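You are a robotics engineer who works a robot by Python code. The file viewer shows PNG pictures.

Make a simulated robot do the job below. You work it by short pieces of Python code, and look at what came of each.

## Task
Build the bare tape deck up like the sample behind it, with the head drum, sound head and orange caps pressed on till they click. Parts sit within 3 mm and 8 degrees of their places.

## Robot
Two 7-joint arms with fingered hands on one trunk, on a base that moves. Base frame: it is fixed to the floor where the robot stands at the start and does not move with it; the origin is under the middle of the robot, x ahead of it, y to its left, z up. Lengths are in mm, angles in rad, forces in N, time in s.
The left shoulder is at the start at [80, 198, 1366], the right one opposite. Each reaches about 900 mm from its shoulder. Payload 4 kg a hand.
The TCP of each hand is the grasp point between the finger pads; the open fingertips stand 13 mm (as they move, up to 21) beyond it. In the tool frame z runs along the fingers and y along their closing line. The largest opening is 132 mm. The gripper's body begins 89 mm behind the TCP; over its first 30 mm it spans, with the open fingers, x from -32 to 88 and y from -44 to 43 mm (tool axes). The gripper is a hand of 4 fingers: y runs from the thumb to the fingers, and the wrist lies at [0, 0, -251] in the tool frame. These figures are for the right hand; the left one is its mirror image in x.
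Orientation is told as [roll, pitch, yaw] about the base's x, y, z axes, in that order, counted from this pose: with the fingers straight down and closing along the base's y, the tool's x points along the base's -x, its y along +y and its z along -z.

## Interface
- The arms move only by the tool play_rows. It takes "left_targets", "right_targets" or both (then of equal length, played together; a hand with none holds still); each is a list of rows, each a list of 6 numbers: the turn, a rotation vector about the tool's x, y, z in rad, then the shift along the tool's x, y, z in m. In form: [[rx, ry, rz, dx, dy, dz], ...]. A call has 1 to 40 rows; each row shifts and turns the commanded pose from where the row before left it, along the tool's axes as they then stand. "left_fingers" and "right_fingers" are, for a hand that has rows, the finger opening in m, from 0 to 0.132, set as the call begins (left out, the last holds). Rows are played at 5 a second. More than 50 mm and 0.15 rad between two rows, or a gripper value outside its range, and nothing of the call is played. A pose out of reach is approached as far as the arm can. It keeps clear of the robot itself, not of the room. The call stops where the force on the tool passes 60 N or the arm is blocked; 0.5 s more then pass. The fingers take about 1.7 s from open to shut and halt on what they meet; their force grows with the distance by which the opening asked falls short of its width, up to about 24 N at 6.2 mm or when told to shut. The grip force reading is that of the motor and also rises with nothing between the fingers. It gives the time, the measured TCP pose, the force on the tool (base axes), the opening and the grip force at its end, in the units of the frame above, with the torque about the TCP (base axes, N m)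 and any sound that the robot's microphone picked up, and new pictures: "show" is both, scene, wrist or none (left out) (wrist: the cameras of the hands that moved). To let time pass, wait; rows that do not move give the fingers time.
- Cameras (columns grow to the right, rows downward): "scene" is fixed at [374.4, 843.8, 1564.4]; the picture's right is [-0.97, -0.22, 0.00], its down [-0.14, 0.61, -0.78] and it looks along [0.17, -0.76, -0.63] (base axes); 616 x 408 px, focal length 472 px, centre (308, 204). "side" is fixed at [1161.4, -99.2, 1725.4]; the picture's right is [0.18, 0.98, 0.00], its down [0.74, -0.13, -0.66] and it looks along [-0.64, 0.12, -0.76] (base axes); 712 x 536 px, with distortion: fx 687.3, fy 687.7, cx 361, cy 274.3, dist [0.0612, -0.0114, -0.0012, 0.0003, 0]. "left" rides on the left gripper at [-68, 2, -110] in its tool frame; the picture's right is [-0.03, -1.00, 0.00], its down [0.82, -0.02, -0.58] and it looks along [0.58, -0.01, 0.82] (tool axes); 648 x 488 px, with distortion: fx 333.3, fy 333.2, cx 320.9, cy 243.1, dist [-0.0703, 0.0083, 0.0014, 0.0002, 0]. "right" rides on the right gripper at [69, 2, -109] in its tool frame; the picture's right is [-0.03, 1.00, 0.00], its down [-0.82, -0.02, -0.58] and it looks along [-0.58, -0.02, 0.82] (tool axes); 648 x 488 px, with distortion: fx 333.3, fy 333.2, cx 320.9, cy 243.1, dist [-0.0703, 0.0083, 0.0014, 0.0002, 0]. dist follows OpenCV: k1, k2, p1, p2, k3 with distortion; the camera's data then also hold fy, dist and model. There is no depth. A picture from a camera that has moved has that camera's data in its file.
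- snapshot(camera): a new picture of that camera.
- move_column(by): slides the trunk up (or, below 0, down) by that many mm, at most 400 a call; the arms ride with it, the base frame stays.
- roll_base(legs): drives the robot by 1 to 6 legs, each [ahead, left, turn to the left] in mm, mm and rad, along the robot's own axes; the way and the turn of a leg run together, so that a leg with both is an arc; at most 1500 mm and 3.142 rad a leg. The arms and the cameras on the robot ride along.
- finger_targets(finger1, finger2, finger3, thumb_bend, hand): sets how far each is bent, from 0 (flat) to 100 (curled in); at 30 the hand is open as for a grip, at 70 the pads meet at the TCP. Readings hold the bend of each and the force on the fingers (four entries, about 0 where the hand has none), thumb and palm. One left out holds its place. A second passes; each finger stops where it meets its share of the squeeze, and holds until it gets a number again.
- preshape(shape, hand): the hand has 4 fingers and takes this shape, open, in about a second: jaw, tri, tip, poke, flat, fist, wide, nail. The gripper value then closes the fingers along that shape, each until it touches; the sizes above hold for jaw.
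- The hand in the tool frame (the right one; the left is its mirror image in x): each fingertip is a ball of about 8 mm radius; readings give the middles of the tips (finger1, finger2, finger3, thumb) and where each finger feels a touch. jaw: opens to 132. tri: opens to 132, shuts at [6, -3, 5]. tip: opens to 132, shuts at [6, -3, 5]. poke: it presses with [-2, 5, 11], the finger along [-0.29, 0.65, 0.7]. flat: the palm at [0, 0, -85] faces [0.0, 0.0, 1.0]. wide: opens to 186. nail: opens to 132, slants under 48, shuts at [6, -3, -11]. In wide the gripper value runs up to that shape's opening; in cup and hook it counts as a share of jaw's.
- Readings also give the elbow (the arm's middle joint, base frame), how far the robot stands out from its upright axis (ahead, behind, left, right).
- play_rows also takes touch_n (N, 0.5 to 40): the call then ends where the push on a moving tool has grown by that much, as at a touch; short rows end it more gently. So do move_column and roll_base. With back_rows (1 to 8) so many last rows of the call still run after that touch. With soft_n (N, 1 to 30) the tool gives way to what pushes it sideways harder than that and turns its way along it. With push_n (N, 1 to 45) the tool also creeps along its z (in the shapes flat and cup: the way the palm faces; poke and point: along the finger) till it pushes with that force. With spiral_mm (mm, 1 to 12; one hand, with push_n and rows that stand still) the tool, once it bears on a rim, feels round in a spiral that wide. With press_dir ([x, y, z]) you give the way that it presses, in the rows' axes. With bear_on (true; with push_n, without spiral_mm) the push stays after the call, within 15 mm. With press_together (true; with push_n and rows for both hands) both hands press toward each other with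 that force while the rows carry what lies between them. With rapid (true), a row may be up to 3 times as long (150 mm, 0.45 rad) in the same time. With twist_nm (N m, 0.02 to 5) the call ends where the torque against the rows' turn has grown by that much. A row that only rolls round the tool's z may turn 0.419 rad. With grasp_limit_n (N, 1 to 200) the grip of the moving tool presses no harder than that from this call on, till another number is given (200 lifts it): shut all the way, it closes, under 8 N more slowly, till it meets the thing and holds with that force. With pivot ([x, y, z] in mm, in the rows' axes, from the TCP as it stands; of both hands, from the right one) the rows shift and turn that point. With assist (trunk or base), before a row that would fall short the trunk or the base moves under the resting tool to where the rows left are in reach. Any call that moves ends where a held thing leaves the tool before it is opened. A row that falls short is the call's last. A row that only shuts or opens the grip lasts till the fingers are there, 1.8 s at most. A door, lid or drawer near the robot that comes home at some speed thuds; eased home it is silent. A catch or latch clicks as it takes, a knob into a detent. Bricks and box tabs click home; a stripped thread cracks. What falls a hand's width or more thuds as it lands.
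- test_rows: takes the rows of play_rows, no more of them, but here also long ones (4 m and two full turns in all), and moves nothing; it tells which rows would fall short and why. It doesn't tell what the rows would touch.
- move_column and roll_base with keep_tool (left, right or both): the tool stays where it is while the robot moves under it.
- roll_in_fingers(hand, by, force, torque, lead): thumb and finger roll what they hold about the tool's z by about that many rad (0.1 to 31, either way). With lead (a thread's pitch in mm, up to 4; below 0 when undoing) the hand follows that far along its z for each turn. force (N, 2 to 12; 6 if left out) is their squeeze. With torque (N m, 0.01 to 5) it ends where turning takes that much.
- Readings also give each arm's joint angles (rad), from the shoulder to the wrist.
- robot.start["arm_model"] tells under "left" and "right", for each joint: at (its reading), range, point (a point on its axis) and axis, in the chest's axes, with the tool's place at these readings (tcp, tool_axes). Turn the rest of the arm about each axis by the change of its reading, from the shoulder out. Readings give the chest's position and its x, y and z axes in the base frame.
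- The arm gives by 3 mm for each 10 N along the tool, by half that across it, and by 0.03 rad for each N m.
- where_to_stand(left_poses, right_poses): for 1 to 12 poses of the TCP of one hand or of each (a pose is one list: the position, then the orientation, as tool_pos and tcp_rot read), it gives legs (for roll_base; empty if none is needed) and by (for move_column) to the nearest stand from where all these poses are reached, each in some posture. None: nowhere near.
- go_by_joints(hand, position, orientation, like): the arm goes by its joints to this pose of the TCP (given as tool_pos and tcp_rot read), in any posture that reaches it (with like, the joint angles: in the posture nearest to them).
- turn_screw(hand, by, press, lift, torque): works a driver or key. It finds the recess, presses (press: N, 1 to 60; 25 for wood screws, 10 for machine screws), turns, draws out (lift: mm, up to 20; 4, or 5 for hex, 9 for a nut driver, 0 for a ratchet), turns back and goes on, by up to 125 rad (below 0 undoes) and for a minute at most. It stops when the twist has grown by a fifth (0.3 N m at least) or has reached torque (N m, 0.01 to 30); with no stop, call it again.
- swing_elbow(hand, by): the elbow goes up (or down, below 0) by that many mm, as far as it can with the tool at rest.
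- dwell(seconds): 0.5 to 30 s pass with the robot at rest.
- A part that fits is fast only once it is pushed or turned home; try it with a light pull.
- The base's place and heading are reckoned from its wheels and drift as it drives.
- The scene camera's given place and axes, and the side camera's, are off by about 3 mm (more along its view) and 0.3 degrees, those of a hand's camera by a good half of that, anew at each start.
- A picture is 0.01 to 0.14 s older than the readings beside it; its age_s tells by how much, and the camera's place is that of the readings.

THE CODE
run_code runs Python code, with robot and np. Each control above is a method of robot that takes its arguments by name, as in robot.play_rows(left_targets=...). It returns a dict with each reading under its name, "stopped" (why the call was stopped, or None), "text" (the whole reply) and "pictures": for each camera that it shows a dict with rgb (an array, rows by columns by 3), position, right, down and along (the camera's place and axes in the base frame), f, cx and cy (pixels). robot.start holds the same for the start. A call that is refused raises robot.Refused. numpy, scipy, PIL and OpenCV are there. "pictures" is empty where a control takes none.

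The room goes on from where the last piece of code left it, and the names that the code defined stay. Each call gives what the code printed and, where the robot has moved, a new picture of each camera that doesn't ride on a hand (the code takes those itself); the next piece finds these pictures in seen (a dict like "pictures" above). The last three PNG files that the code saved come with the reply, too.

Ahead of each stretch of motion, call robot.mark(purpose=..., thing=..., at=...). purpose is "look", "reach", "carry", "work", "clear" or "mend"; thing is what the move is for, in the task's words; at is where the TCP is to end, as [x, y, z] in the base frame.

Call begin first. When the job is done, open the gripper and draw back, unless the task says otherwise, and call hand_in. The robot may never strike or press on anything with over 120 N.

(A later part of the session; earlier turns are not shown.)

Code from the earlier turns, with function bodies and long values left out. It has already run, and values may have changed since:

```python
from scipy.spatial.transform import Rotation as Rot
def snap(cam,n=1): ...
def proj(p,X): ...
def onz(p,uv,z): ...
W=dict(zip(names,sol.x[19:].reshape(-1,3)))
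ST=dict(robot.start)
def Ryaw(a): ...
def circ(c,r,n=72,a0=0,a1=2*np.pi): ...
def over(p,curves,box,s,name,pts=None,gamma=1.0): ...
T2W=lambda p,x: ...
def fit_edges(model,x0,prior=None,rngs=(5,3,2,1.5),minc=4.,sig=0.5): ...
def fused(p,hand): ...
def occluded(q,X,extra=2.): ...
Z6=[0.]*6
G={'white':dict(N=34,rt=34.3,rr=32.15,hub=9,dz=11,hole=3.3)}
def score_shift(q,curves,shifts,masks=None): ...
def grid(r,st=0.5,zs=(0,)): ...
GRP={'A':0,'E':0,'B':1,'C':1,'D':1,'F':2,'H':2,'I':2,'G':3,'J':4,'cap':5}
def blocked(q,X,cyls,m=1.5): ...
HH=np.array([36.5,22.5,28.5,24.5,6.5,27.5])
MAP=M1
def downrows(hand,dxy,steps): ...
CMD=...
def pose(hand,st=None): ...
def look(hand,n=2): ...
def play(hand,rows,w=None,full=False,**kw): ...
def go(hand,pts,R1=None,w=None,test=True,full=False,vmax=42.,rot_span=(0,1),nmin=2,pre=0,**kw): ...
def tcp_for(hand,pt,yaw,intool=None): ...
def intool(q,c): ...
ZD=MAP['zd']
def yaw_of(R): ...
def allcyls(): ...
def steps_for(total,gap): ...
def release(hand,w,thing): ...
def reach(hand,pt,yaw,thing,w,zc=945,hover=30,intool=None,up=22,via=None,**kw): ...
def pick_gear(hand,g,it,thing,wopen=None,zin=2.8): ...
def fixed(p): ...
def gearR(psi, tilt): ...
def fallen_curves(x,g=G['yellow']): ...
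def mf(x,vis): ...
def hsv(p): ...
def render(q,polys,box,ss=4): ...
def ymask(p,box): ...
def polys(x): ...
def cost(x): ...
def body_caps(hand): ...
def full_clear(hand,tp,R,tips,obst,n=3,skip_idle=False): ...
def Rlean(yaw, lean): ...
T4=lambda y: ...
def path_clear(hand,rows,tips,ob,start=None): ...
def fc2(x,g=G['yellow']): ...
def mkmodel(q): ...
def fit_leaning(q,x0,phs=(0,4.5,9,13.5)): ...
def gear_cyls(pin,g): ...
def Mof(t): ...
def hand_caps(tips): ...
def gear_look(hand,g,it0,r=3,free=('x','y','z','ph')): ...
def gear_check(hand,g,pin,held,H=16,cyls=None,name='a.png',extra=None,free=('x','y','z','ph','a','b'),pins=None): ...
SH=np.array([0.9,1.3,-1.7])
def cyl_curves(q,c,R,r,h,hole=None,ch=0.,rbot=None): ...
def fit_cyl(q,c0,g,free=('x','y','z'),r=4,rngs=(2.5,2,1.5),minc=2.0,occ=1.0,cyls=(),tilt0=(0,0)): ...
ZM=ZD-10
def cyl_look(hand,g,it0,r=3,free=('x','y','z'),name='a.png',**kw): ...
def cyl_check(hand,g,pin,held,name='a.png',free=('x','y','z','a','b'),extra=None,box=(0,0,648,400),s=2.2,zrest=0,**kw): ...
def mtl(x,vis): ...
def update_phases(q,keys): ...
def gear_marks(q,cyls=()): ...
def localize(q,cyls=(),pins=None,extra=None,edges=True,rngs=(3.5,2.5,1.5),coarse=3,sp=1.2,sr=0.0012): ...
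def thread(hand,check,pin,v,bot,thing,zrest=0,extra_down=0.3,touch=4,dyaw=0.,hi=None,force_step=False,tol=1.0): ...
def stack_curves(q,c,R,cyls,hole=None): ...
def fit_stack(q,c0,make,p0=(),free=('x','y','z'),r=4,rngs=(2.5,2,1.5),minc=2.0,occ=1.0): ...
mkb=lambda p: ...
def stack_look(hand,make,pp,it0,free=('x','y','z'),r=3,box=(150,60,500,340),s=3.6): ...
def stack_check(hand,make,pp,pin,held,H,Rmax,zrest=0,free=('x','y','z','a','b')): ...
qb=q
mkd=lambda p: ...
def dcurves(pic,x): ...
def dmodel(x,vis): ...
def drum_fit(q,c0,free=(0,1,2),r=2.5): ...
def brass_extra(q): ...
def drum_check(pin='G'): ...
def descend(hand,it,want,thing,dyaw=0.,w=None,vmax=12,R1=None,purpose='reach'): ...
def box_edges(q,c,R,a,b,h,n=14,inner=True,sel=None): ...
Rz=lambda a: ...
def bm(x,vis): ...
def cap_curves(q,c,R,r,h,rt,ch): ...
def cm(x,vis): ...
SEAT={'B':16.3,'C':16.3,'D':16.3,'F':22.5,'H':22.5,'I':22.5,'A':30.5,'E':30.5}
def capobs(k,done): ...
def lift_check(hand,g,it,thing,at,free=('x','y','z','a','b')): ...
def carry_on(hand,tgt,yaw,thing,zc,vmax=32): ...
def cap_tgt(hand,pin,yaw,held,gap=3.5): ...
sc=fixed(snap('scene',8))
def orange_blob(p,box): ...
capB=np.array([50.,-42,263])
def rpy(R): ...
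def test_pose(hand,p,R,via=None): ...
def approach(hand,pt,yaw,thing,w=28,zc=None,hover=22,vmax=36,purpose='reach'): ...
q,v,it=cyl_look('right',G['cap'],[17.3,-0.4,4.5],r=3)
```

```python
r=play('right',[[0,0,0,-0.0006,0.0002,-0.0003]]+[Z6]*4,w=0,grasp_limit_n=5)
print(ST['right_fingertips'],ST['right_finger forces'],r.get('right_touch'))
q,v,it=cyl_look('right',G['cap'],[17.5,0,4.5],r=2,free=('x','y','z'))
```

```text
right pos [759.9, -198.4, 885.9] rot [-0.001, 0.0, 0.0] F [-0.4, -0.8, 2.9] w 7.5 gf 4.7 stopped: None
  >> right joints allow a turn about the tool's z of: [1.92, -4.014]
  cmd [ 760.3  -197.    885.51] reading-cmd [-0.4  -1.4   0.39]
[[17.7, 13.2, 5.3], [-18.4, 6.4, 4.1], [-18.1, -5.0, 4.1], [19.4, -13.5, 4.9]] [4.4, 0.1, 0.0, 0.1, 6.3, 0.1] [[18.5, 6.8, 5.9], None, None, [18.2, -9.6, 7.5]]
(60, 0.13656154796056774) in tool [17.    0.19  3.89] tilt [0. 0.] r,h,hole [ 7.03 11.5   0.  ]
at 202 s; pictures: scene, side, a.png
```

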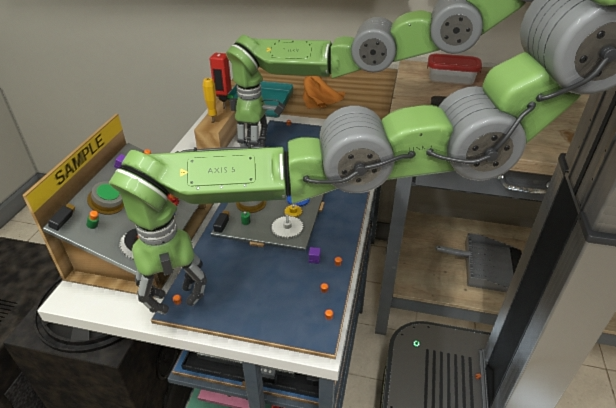

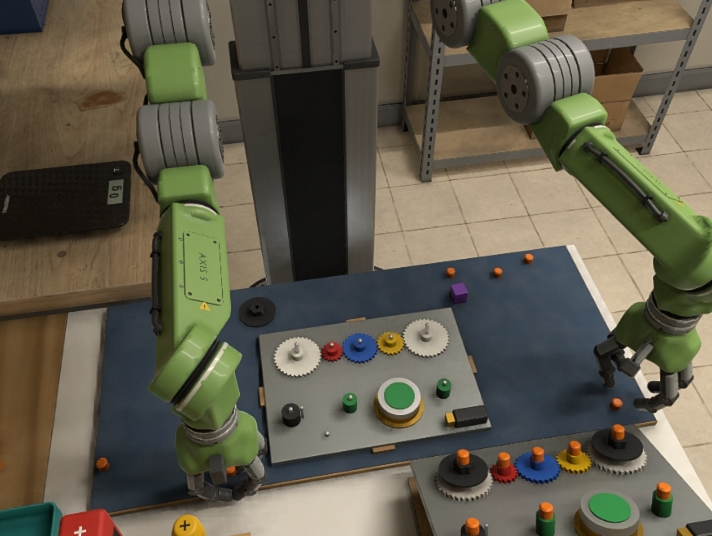

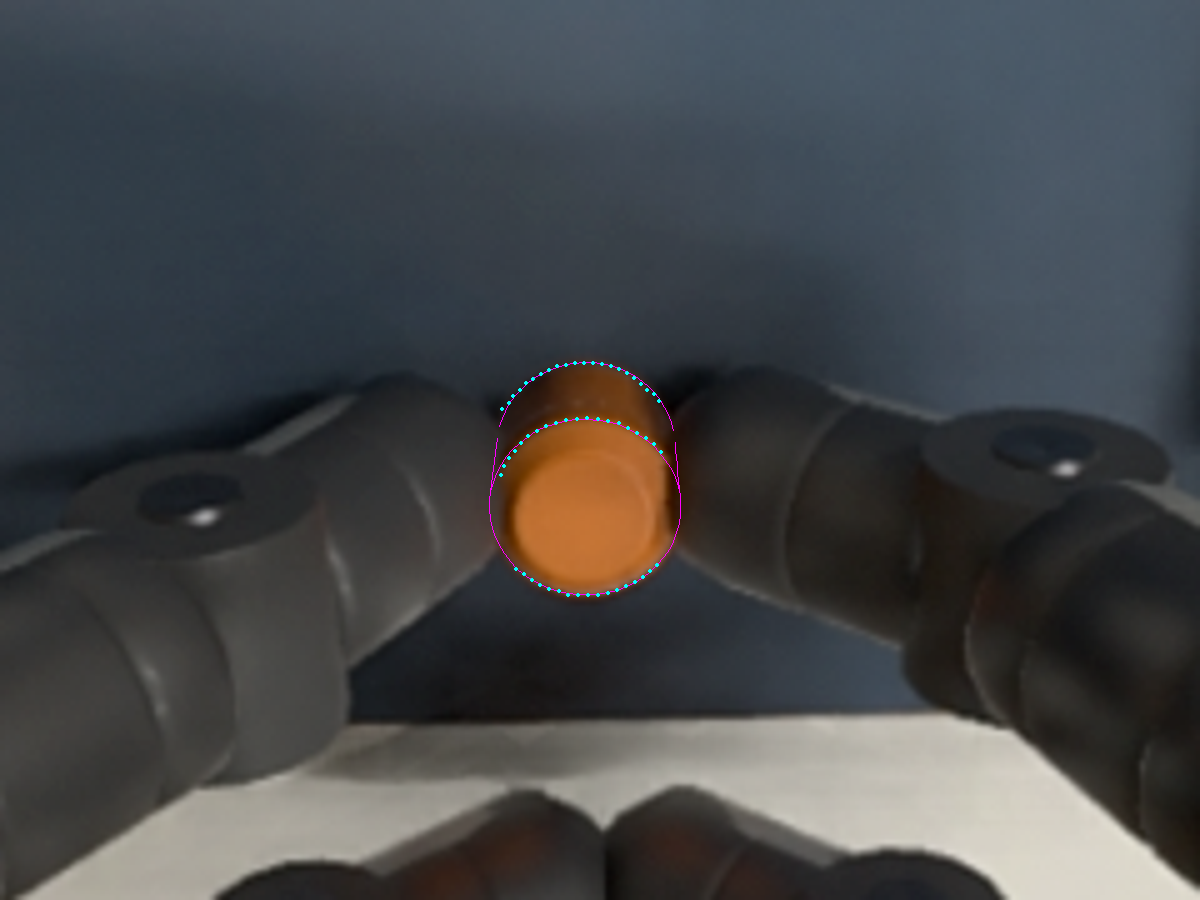

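```python
q,v,it2=lift_check('right',G['cap'],it,'orange cap',cap_tgt('right','H',0,it))
print(ST['right_fingertips'],it2-it)
```

```text
right pos [760.9, -197.6, 896.3] rot [-0.001, 0.0, 0.0] F [-0.6, 0.2, -0.4] w 7.5 gf 5.2 stopped: None
  >> right joints allow a turn about the tool's z of: [1.92, -4.014]
  cmd [ 760.3  -197.    897.51] reading-cmd [ 0.6  -0.6  -1.21]
[4.7, 0.0, 0.0, 0.0, 4.8, 0.0] [[17.8, 6.9, 5.0], None, None, [18.7, -7.0, 6.0]]
(60, 0.09273686374357867) in tool [17.    0.03  3.69] tilt [-1.86  0.03] r,h,hole [ 7.03 11.5   0.  ]
[[17.7, 13.2, 5.3], [-18.4, 6.4, 4.1], [-18.1, -5.0, 4.1], [19.4, -13.5, 4.9]] [-0.   -0.15 -0.2 ]
at 203 s; pictures: scene, side, a.png
```

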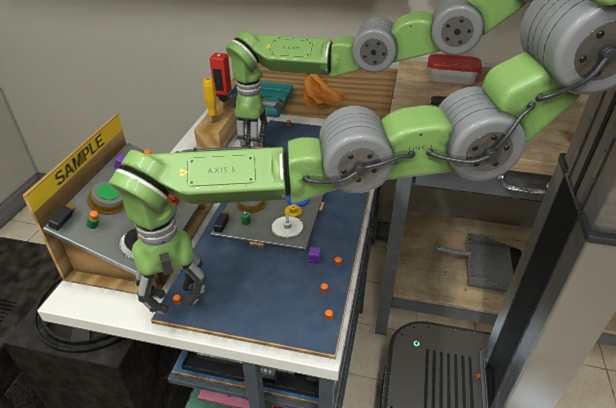

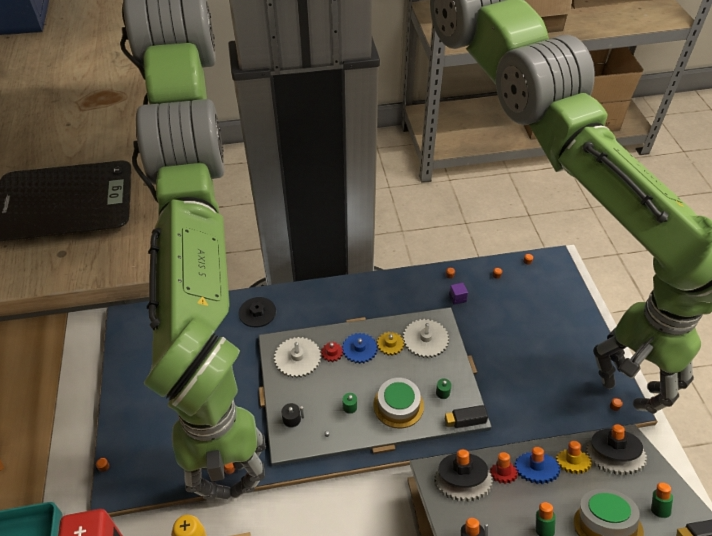

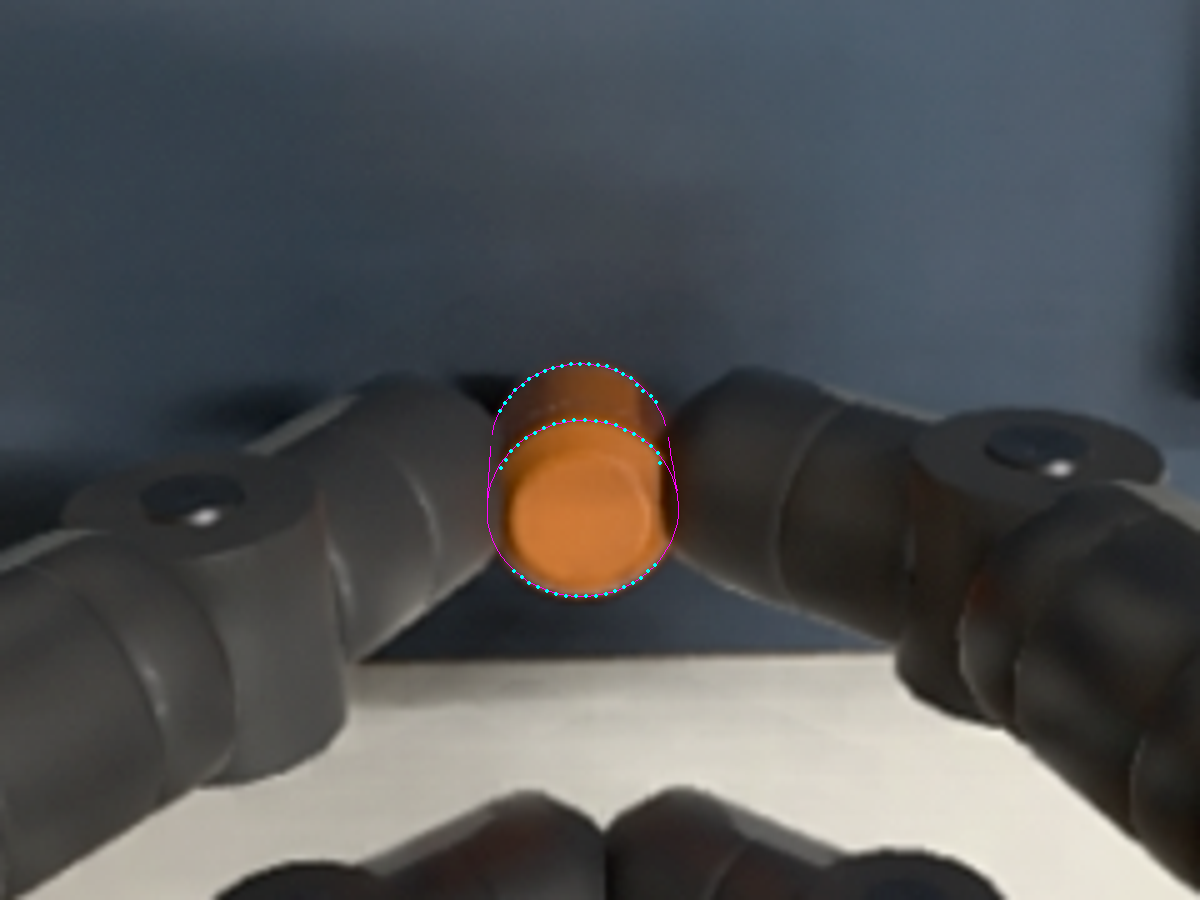

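```python
held=it2.copy()
r=carry_on('right',cap_tgt('right','H',0,held),0.,'orange cap',zc=934,vmax=20)
chk=lambda:cyl_check('right',G['cap'],'H',held,zrest=SEAT['H'])
print(ST['right_finger forces'],r.get('right_touch'))
if not r['stopped']: ql,v,bot=chk()
```

```text
right pos [699.1, -30.2, 926.9] rot [-0.001, 0.0, 0.0] F [0.6, 0.0, -0.4] w 7.5 gf 5.0 stopped: None
  >> right joints allow a turn about the tool's z of: [1.92, -4.189]
  cmd [698.86 -28.73 927.23] reading-cmd [ 0.24 -1.47 -0.33]
[4.7, 0.1, 0.1, 0.0, 4.7, 0.0] [[17.5, 7.5, 4.5], None, None, [18.0, -6.8, 5.4]]
loc [-0.24  0.25 -0.94] [ 0.42 -0.29 -0.45] (57, 0.21471751348092816) {}
part [682.91 -29.38 920.78] tilt deg [-1.65  0.53] (53, 0.0765385697304953) in tool [16.35  0.01  5.07] tool-cmd [ 0.4  -0.68 -1.37]
pin - bore(bottom) [-0.34  0.71] (top) [-0.45  0.38] gap to pin top -0.44701960528989204 to rest 6.252980394710107
at 207 s; pictures: scene, side, a.png
```

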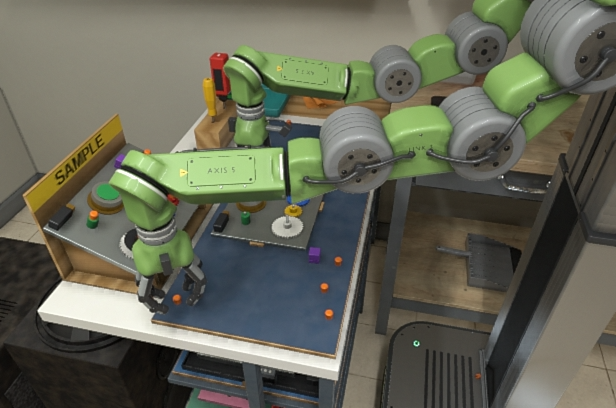

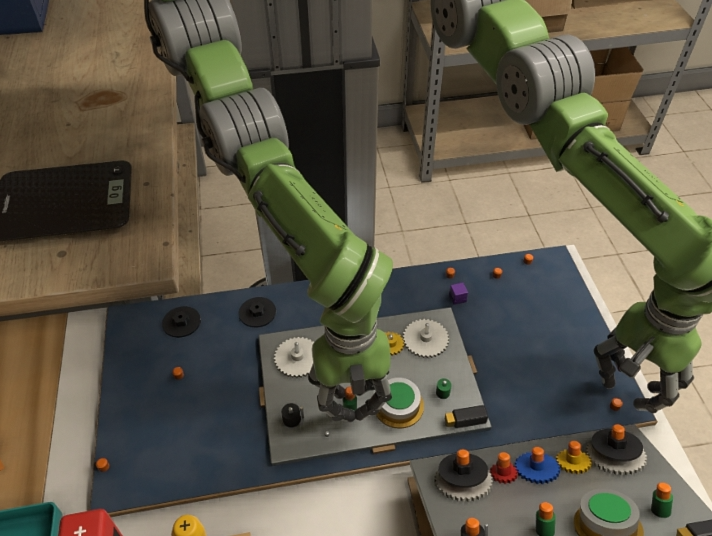

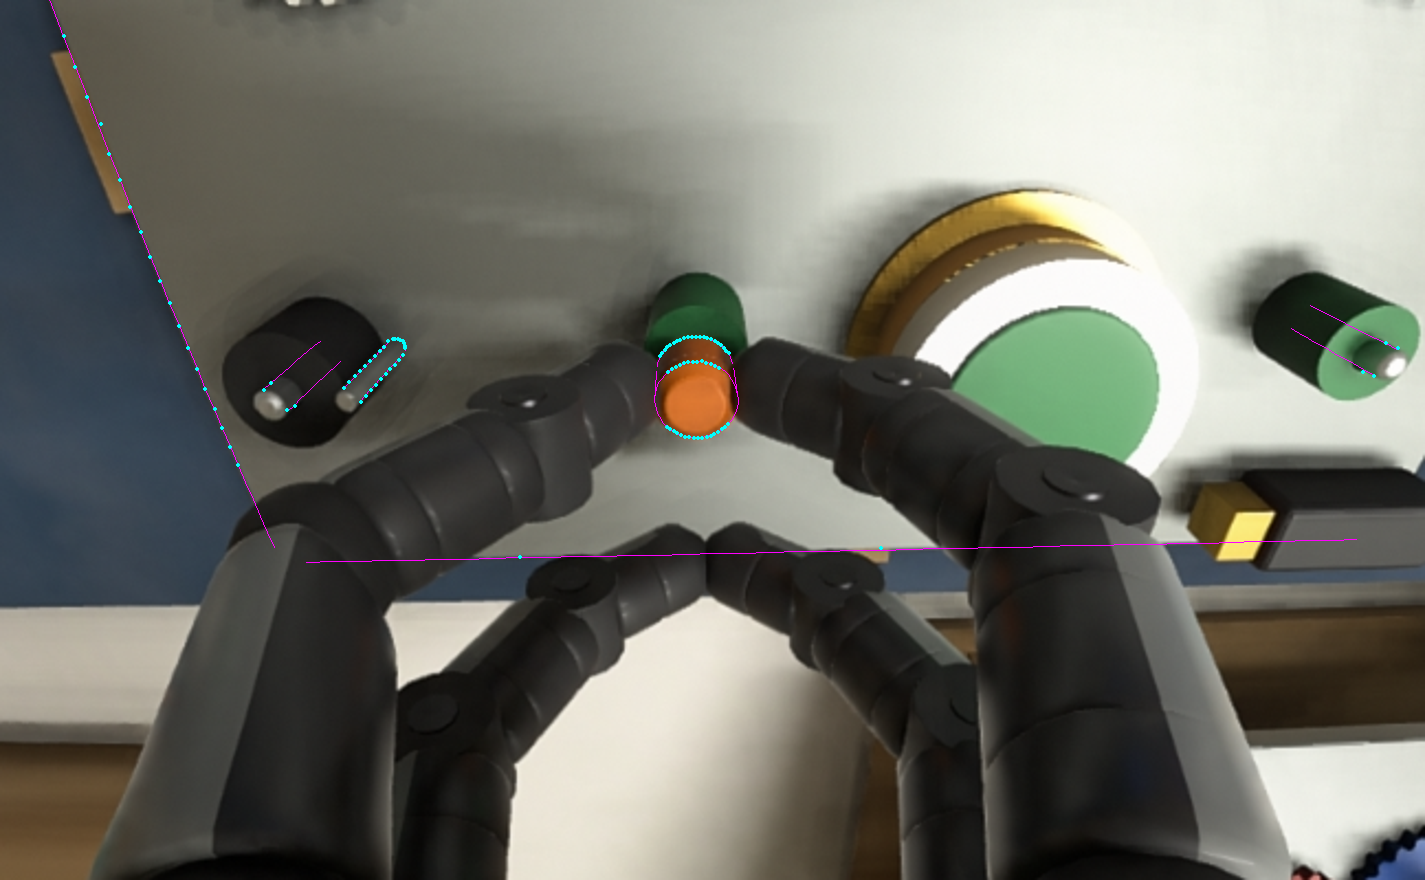

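```python
CAPS={}   # pin -> shoulder height over the deck
def marks(q,cyls):
    out=[]
    def add(k,c,r,n,skip):
        X=circ(c,r,n); cy=[c_ for c_ in cyls if not (np.linalg.norm(np.array(c_[0])[:2]-c[:2])<1 and c_[3]<=c[2]+1.6)]
        m=~occluded(q,X,1.5)&~blocked(q,X,cy); out.append((k,X,m))
    add('Gd',np.r_[MAP['xy']['G'],ZD+29.75],21,70,None); add('Gd',np.r_[MAP['xy']['G'],ZD+28.35],29.05,90,None)
    for k,r in (('F',10),('H',10),('I',12.5)):
        add(k+'r',np.r_[MAP['xy'][k],ZD+22.3],r,44,None)
        c=np.r_[MAP['xy'][k],ZD]; cam=q['position']-c; D=np.hypot(cam[0],cam[1])
        if D>r*2.2:
            a=np.arctan2(cam[1],cam[0]); b=np.arccos(r/D); X=circ(c,r,20,a-b+0.15,a+b-0.15)
            cy=[c_ for c_ in cyls if np.linalg.norm(np.array(c_[0])[:2]-c[:2])>1 or c_[2]>ZD+25]
            out.append((k+'r',X,~occluded(q,X,1.5)&~blocked(q,X,cy)))
    for k,zs in CAPS.items(): add(k+'c',np.r_[MAP['xy'][k],ZD+zs],7.03,36,None)
    return out
def fit_held(q,it0,g,tilt=True):
    """cap in the fingers: depth in the tool fixed"""
    def cur(x):
        c=T2W(q,[x[0],x[1],it0[2]]); R=Rot.from_rotvec([x[2],x[3],0]).as_matrix()
        return cyl_curves(q,c,R,g['r']+x[4],g['h'],None,0)
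    x0=np.array([it0[0],it0[1],0,0,0]); C0=cur(x0); sh=grid(1.5); x0[:2]=intool(q,T2W(q,it0)+sh[score_shift(q,C0,sh,[~occluded(q,X,0) for X in C0]).argmax()]*[1,1,0])[:2]
    x,pts,st=fit_edges(lambda x,vis:[(q,proj(q,X),~occluded(q,X,0.7) if vis else None) for X in cur(x)],x0,prior=lambda x:np.array([x[2]/0.05,x[3]/0.05,x[4]/0.15]),rngs=(2.5,2,1.5),minc=2)
    return np.r_[T2W(q,[x[0],x[1],it0[2]]),x[2:]],cur(x),np.vstack([a[1] for a in pts]),st
def cap_check(hand,pin,held,show=True):
    g=G['cap']; qa=fused(look(hand,3),hand); c=T2W(qa,held); cy=[(c,g['r']+1,c[2]-g['h'],c[2]+2)]+allcyls()
    ql=localize(qa,cy,extra=lambda q:marks(q,cy))
    v,cs,pts,st=fit_held(ql,held,g)
    bot=v[:3]+Rot.from_rotvec([v[3],v[4],0]).apply([0,0,-g['h']])
    print('cap',v[:3],'tilt deg',v[3:5]*57.3,'dr',v[5].round(2),st,'in tool',intool(ql,v),'tool-cmd',ql['tp']-pose(hand)[0])
    print('pin - bore(bottom)',MAP['xy'][pin]-bot[:2],'(top)',MAP['xy'][pin]-v[:2],'gap to pin top %.2f'%(bot[2]-ZD-HH[GRP[pin]]),'to seat %.2f'%(bot[2]-ZD-SEAT[pin]))
    over(ql,ql['cs']+cs,(0,0,648,400),2.2,'a.png',pts=np.vstack([ql['pts'],pts]))
    return ql,v,bot
held=np.array([17.0,0.03,3.9])
chk=lambda:cap_check('right','H',held)
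ql,v,bot=chk()
```

```text
loc [-0.42  0.69 -0.53] [-1.05  0.21 -1.76] (295, 0.19039410145231406) {'Fr': [0.09, 0.21, 0.02], 'Gd': [-0.16, -0.22, -0.01], 'Hr': [-0.05, -0.12, -0.16], 'Ir': [0.14, 0.05, -0.83]}
cap [682.19 -28.84 922.38] tilt deg [-1.93  0.37] dr -0.08 (64, 0.09021516370161803) in tool [16.89  0.08  3.9 ] tool-cmd [ 0.22 -0.23 -0.95]
pin - bore(bottom) [0.35 0.23] (top) [ 0.28 -0.15] gap to pin top 1.15 to seat 7.85
at 207 s; pictures: a.png
```

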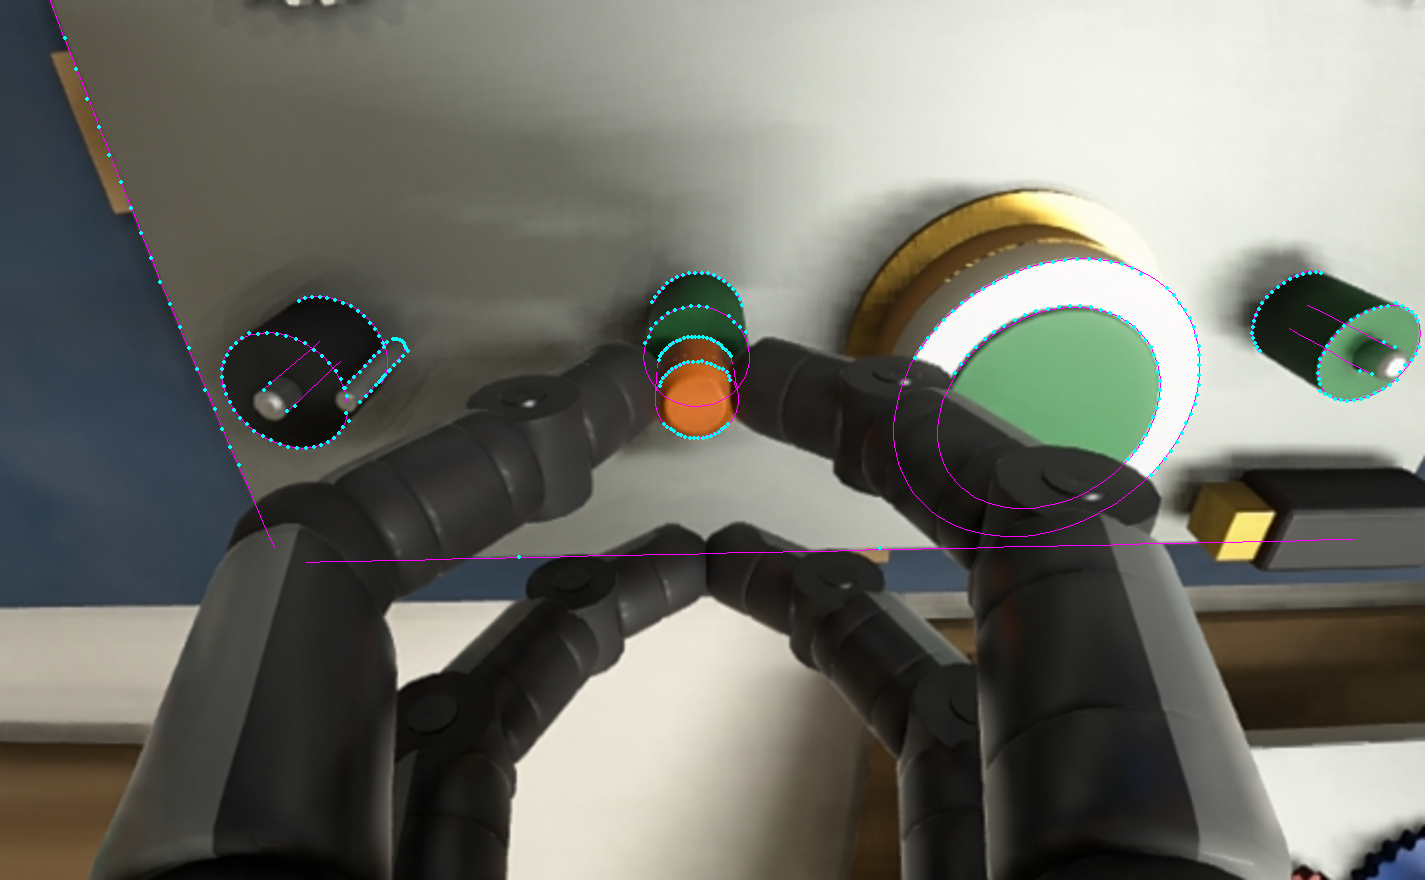

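```python
robot.mark(purpose='carry',thing='orange cap',at=list(pose('right')[0]+[0,0,-7.5]))
r=play('right',downrows('right',[0.15,0.0],[1.4,1.4,1.4,1.4,1.3]),touch_n=3)
print(ST['right_finger forces'],r.get('right_touch'))
ql,v,bot=chk()
```

```text
right pos [698.6, -28.2, 921.7] rot [-0.001, -0.002, -0.001] F [0.2, 0.7, 0.0] w 6.5 gf 3.1 stopped: None
  >> right joints allow a turn about the tool's z of: [1.92, -4.189]
  cmd [699.01 -28.73 920.33] reading-cmd [-0.41  0.53  1.37]
[3.4, 0.0, 0.1, 0.0, 3.0, 0.1] [[18.0, 6.3, 4.4], None, None, [18.0, -6.8, 5.1]]
loc [-0.06  0.01 -1.47] [-1.03  0.39 -2.12] (274, 0.16260057100841277) {'Fr': [0.09, 0.23, 0.11], 'Gd': [-0.21, -0.22, -0.02], 'Hr': [-0.06, -0.13, -0.02], 'Ir': [0.16, 0.05, -0.59]}
cap [682.3  -28.96 916.11] tilt deg [-0.66 -0.3 ] dr -0.12 (64, 0.09742670540244039) in tool [16.83 -0.13  3.9 ] tool-cmd [ 0.12 -0.14 -0.29]
pin - bore(bottom) [0.1 0.1] (top) [ 0.16 -0.04] gap to pin top -5.12 to seat 1.58
at 209 s; pictures: scene, side, a.png
```

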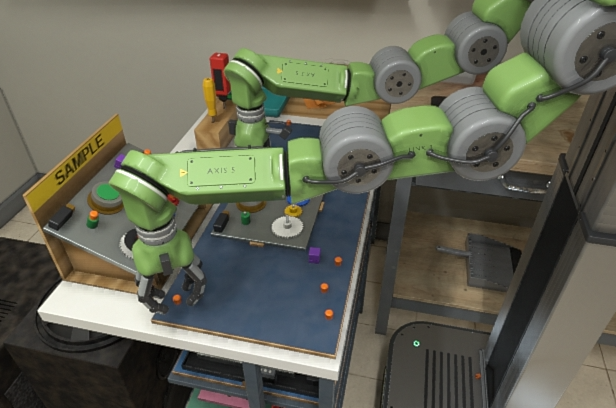

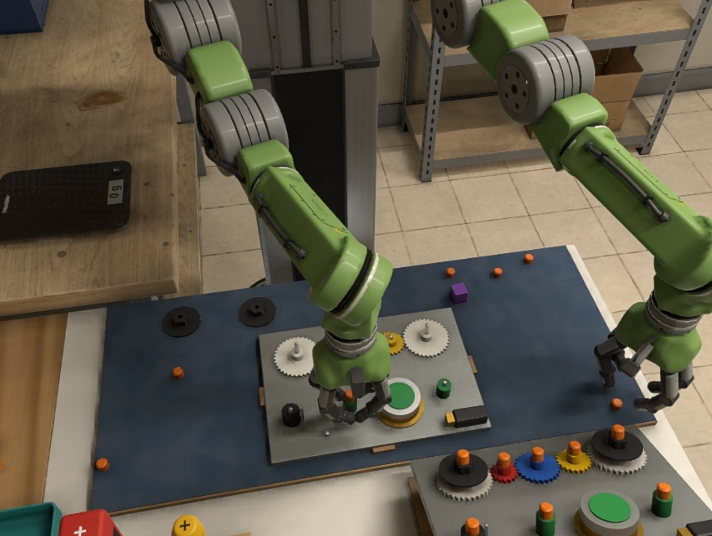

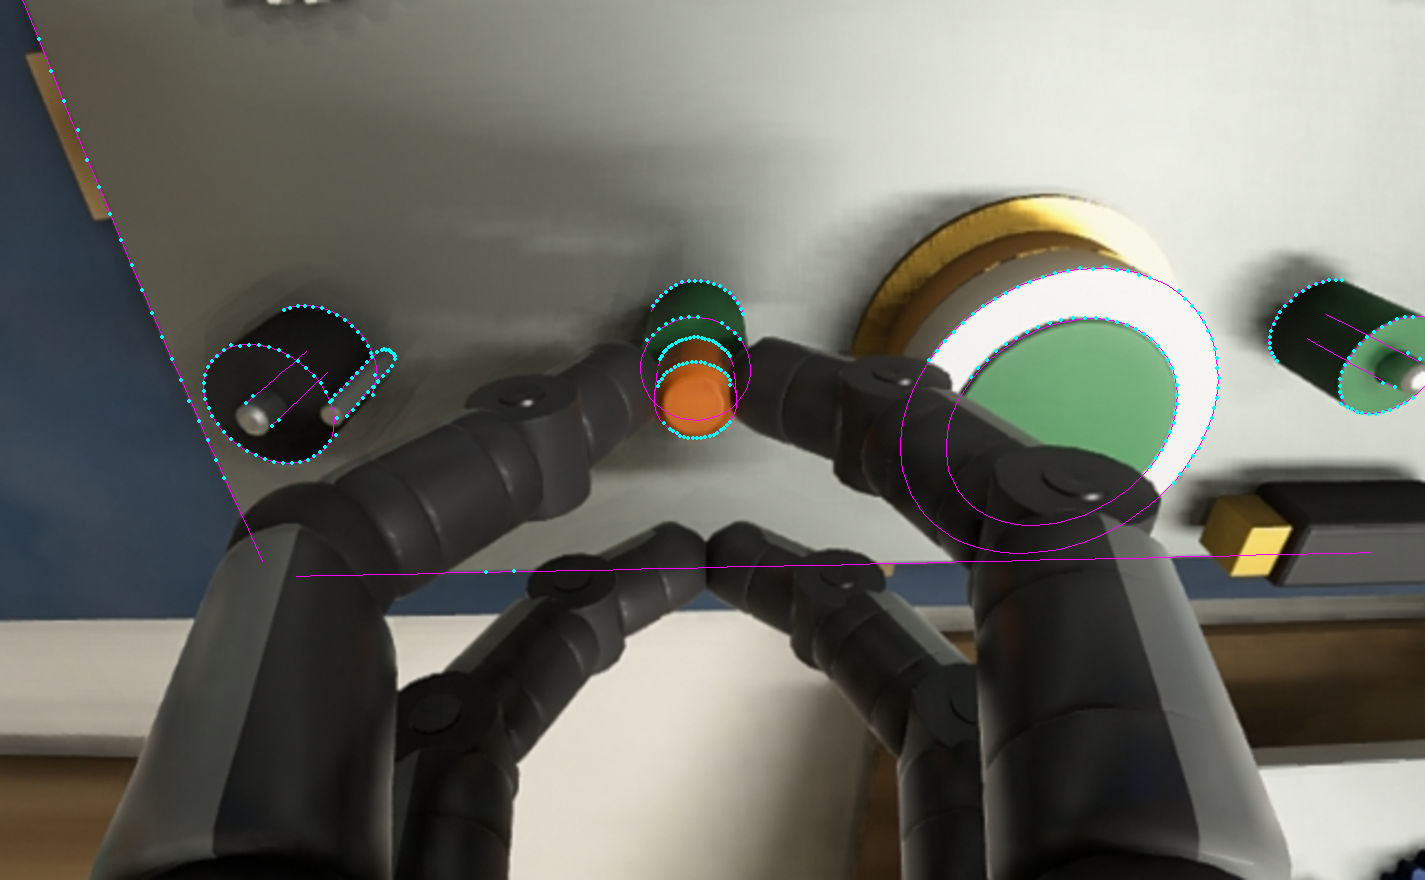

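```python
robot.mark(purpose='work',thing='orange cap',at=list(pose('right')[0]+[0,0,-2]))
r=play('right',[Z6,Z6]+[[0,0,0,0,0,0.0014]]*4+[Z6],w=0,grasp_limit_n=18)
print(ST['right_finger forces'],r.get('right_touch'),r.get('heard'))
ql,v,bot=chk()
```

```text
right pos [698.2, -28.8, 915.1] rot [0.001, 0.002, -0.001] F [-2.8, -2.2, 5.0] w 6.3 gf 17.9 stopped: None
  >> right joints allow a turn about the tool's z of: [1.92, -4.189]
  cmd [699.01 -28.73 914.73] reading-cmd [-0.81 -0.07  0.37]
[15.5, 0.2, 0.1, 0.0, 16.6, 0.0] [[17.0, 6.1, 4.1], None, None, [18.2, -6.1, 4.0]] None
loc [-0.13  0.35 -0.51] [-0.95  0.08 -2.08] (251, 0.18733853550554233) {'Fr': [0.06, 0.24, 0.05], 'Gd': [-0.25, -0.24, -0.01], 'Hr': [-0.04, -0.11, -0.13], 'Ir': [0.16, 0.03, 0.21]}
cap [683.41 -26.7  911.6 ] tilt deg [-0.09 -0.01] dr 0.1 (26, 0.46172512017288664) in tool [15.24  1.09  3.9 ] tool-cmd [-0.35  0.91  0.75]
pin - bore(bottom) [-0.95 -2.28] (top) [-0.95 -2.3 ] gap to pin top -9.63 to seat -2.93
at 210 s; pictures: scene, side, a.png
```

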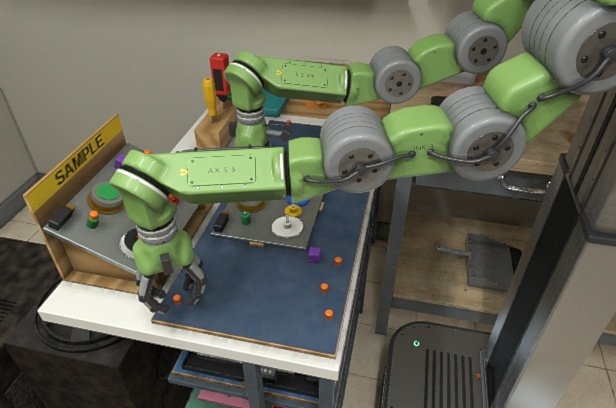

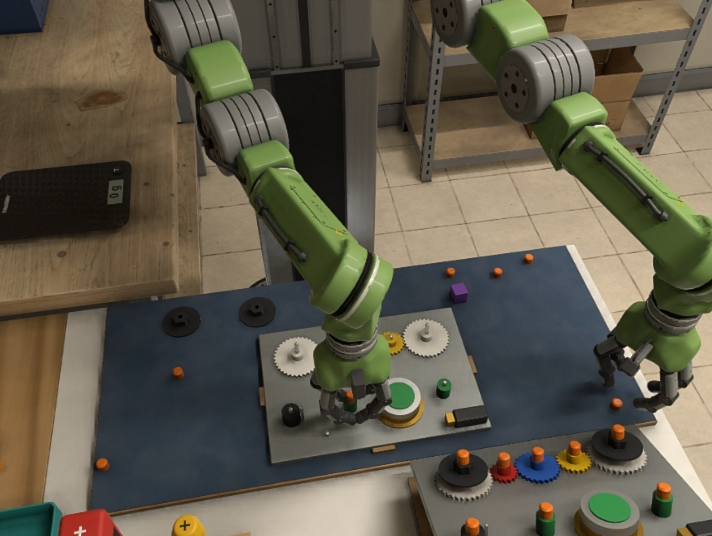

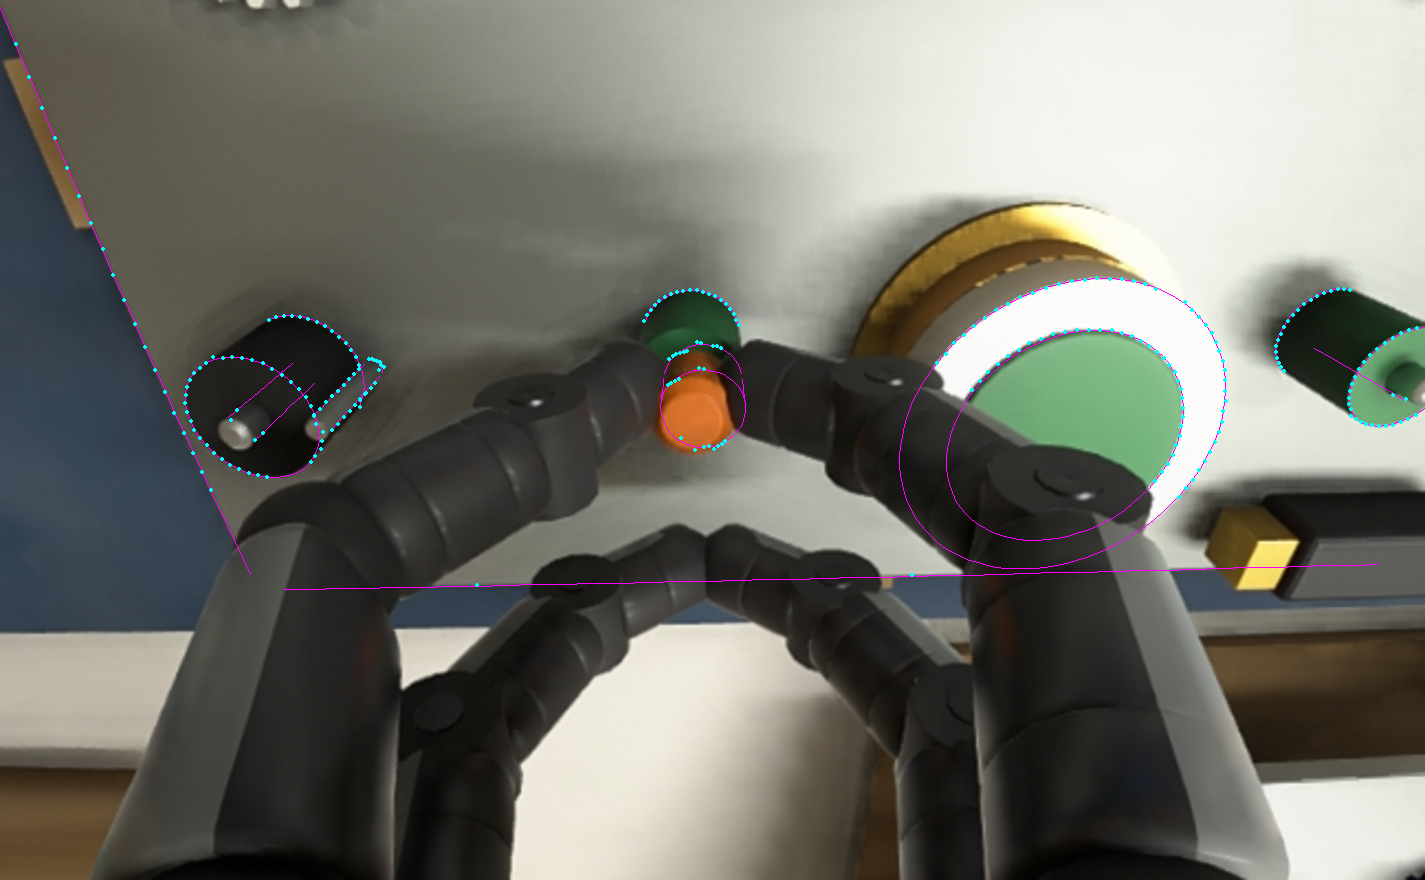

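```python
def cap_on_pin(ql,pin,z0,show=True,tilt=False,name='b.png'):
    g=G['cap']
    def cur(x): return cyl_curves(ql,np.r_[MAP['xy'][pin]+x[1:3],x[0]],Rot.from_rotvec([x[3],x[4],0]).as_matrix(),g['r'],g['h'],None,0)
    C0=cur([z0,0,0,0,0]); sh=np.c_[np.zeros((61,2)),np.linspace(-6,6,61)]
    z=z0+sh[score_shift(ql,C0,sh,[~occluded(ql,X,0) for X in C0]).argmax(),2]
    sp=1.0 if tilt else 0.1
    x,pts,st=fit_edges(lambda x,vis:[(ql,proj(ql,X),~occluded(ql,X,0.7) if vis else None) for X in cur(x)],[z,0,0,0,0],prior=lambda x:np.repeat(np.r_[x[1:3]/sp,x[3:]/(0.1*sp)]/4,16),rngs=(2.5,2,1.5),minc=2)
    print('cap shoulder over deck %.2f bottom %.2f'%(x[0]-ZD,x[0]-ZD-11.5),'dxy',x[1:3],'tilt',x[3:]*57.3,st,'in tool',intool(ql,np.r_[MAP['xy'][pin]+x[1:3],x[0]]))
    if show:
        uv=proj(ql,np.r_[MAP['xy'][pin],x[0]][None])[0].astype(int)
        over(ql,cur(x),(uv[0]-70,uv[1]-70,uv[0]+70,uv[1]+45),9,name,gamma=0.7,pts=np.vstack([a[1] for a in pts]))
    return x
x=cap_on_pin(ql,'H',916)
x=cap_on_pin(ql,'H',916,tilt=True,name='c.png')
print(ST['right_fingertips'])
```

```text
cap shoulder over deck 35.52 bottom 24.02 dxy [0.07 0.22] tilt [ 0.23 -0.08] (45, 0.4284069676352397) in tool [16.12 -1.   -0.55]
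cap shoulder over deck 32.80 bottom 21.30 dxy [1.32 0.69] tilt [-0.23  0.53] (43, 0.06387156252239518) in tool [14.87 -0.52  2.17]
[[17.8, 10.7, 3.9], [-17.9, 5.7, 3.8], [-18.2, -3.9, 4.4], [19.3, -11.9, 5.3]]
at 210 s; pictures: b.png, c.png
```

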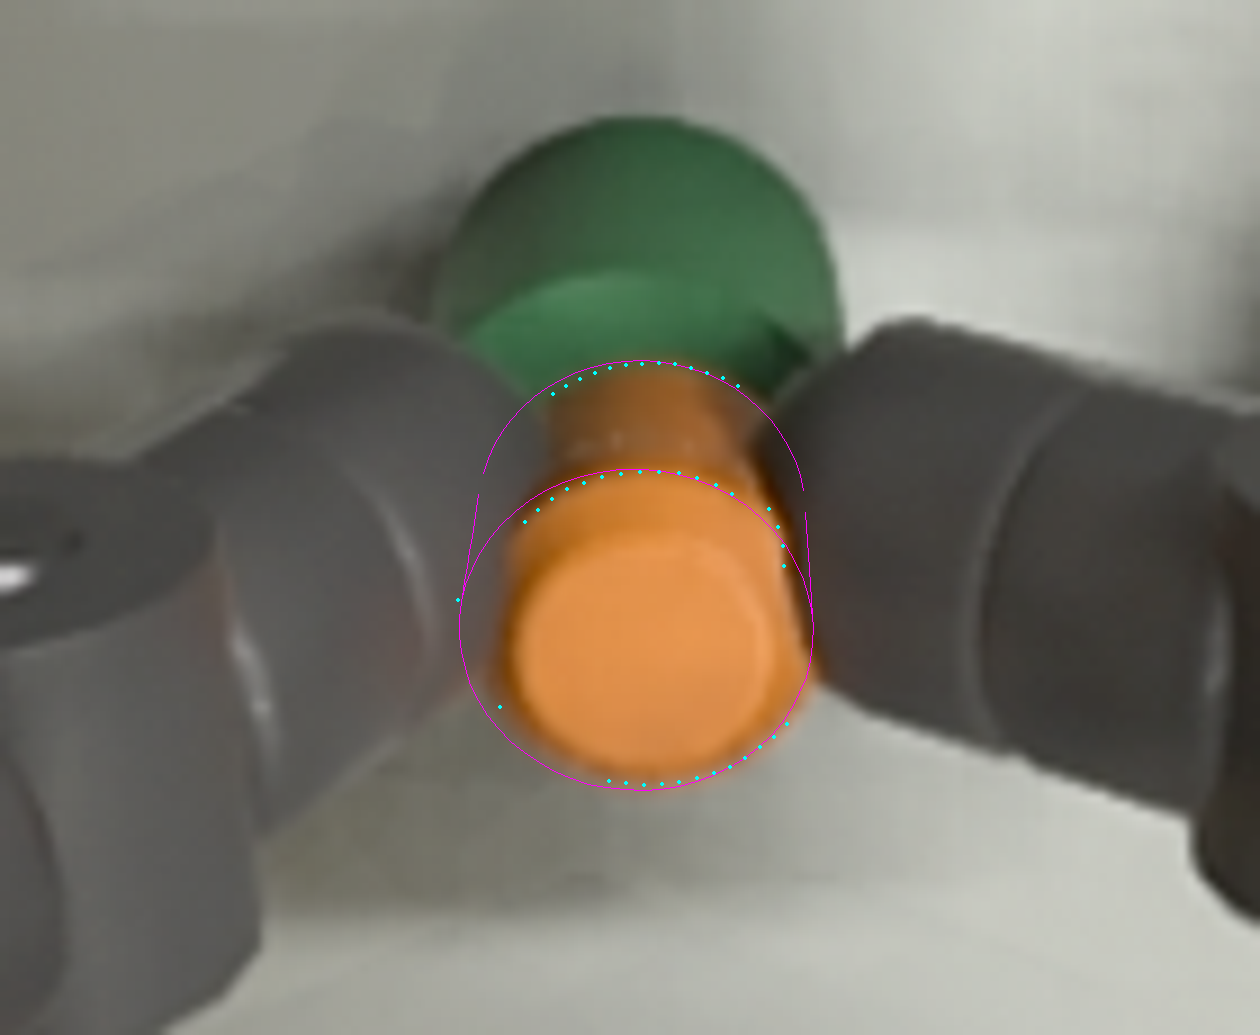

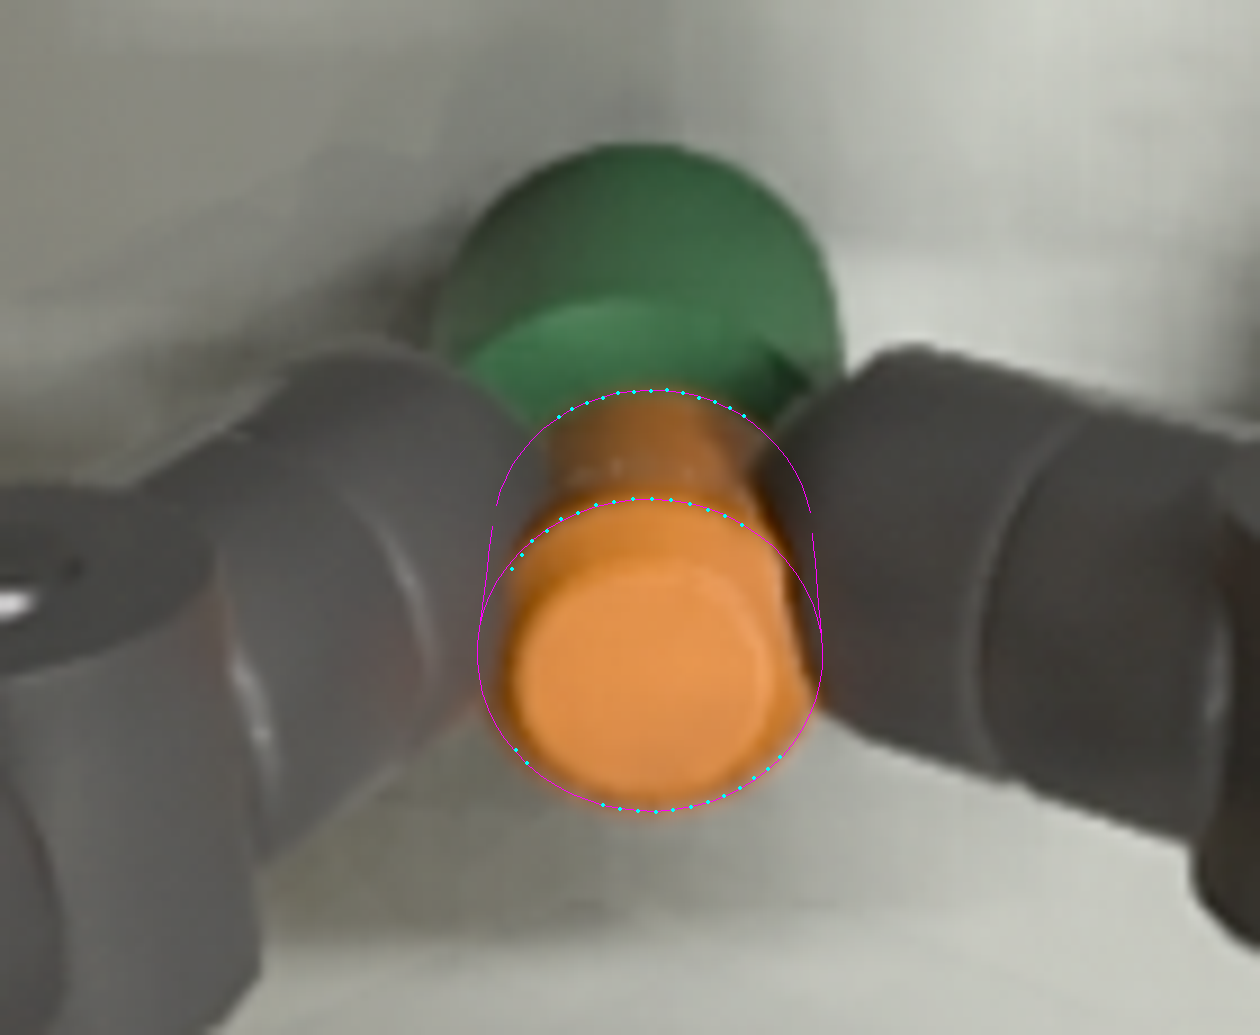

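```python
robot.mark(purpose='mend',thing='orange cap',at=list(pose('right')[0]+[1,-0.4,5.6]))
play('right',[Z6],w=19)
go('right',[pose('right')[0]+[1.0,-0.4,5.0]],nmin=2,test=False)
def pin_view(hand,pin,zs,**kw):
    qa=fused(look(hand,3),hand); c=np.r_[MAP['xy'][pin],ZD+zs]; cy=[(c,8,c[2]-11.5,c[2]+2)]+allcyls()
    ql=localize(qa,cy,extra=lambda q:marks(q,cy)); print('tool',ql['tp'],'tool-cmd',ql['tp']-pose(hand)[0])
    return ql,cap_on_pin(ql,pin,ZD+zs,**kw)
ql,x=pin_view('right','H',35.5)
print(ST['right_fingertips'])
```

```text
right pos [698.3, -29.1, 915.4] rot [-0.001, 0.0, 0.0] F [-0.5, -0.6, -0.3] w 18.8 gf 0.0 stopped: None
  >> right joints allow a turn about the tool's z of: [1.92, -4.189] | heard: snap
  cmd [699.01 -28.73 914.73] reading-cmd [-0.71 -0.37  0.67]
right pos [700.6, -31.4, 919.0] rot [-0.001, -0.002, 0.0] F [0.6, 0.2, 0.2] w 19.1 gf 0.0 stopped: None
  >> right joints allow a turn about the tool's z of: [1.92, -4.189]
  cmd [700.01 -29.13 919.73] reading-cmd [ 0.59 -2.27 -0.73]
loc [ 0.01  0.95 -0.61] [-0.63  0.19 -1.47] (271, 0.16378423062603287) {'Fr': [0.08, 0.23, 0.07], 'Gd': [-0.2, -0.21, -0.01], 'Hr': [-0.1, -0.1, -0.06], 'Ir': [0.15, 0.05, 0.07]}
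tool [700.88 -30.41 919.4 ] tool-cmd [ 0.87 -1.28 -0.32]
cap shoulder over deck 35.25 bottom 23.75 dxy [0.26 0.3 ] tilt [ 0.04 -0.12] (95, 0.27528804552827124) in tool [18.17  1.68  3.6 ]
[[18.1, 17.1, 5.1], [-18.2, 16.9, 5.1], [-18.2, -17.1, 4.7], [17.7, -18.5, 5.2]]
at 214 s; pictures: scene, side, b.png
```

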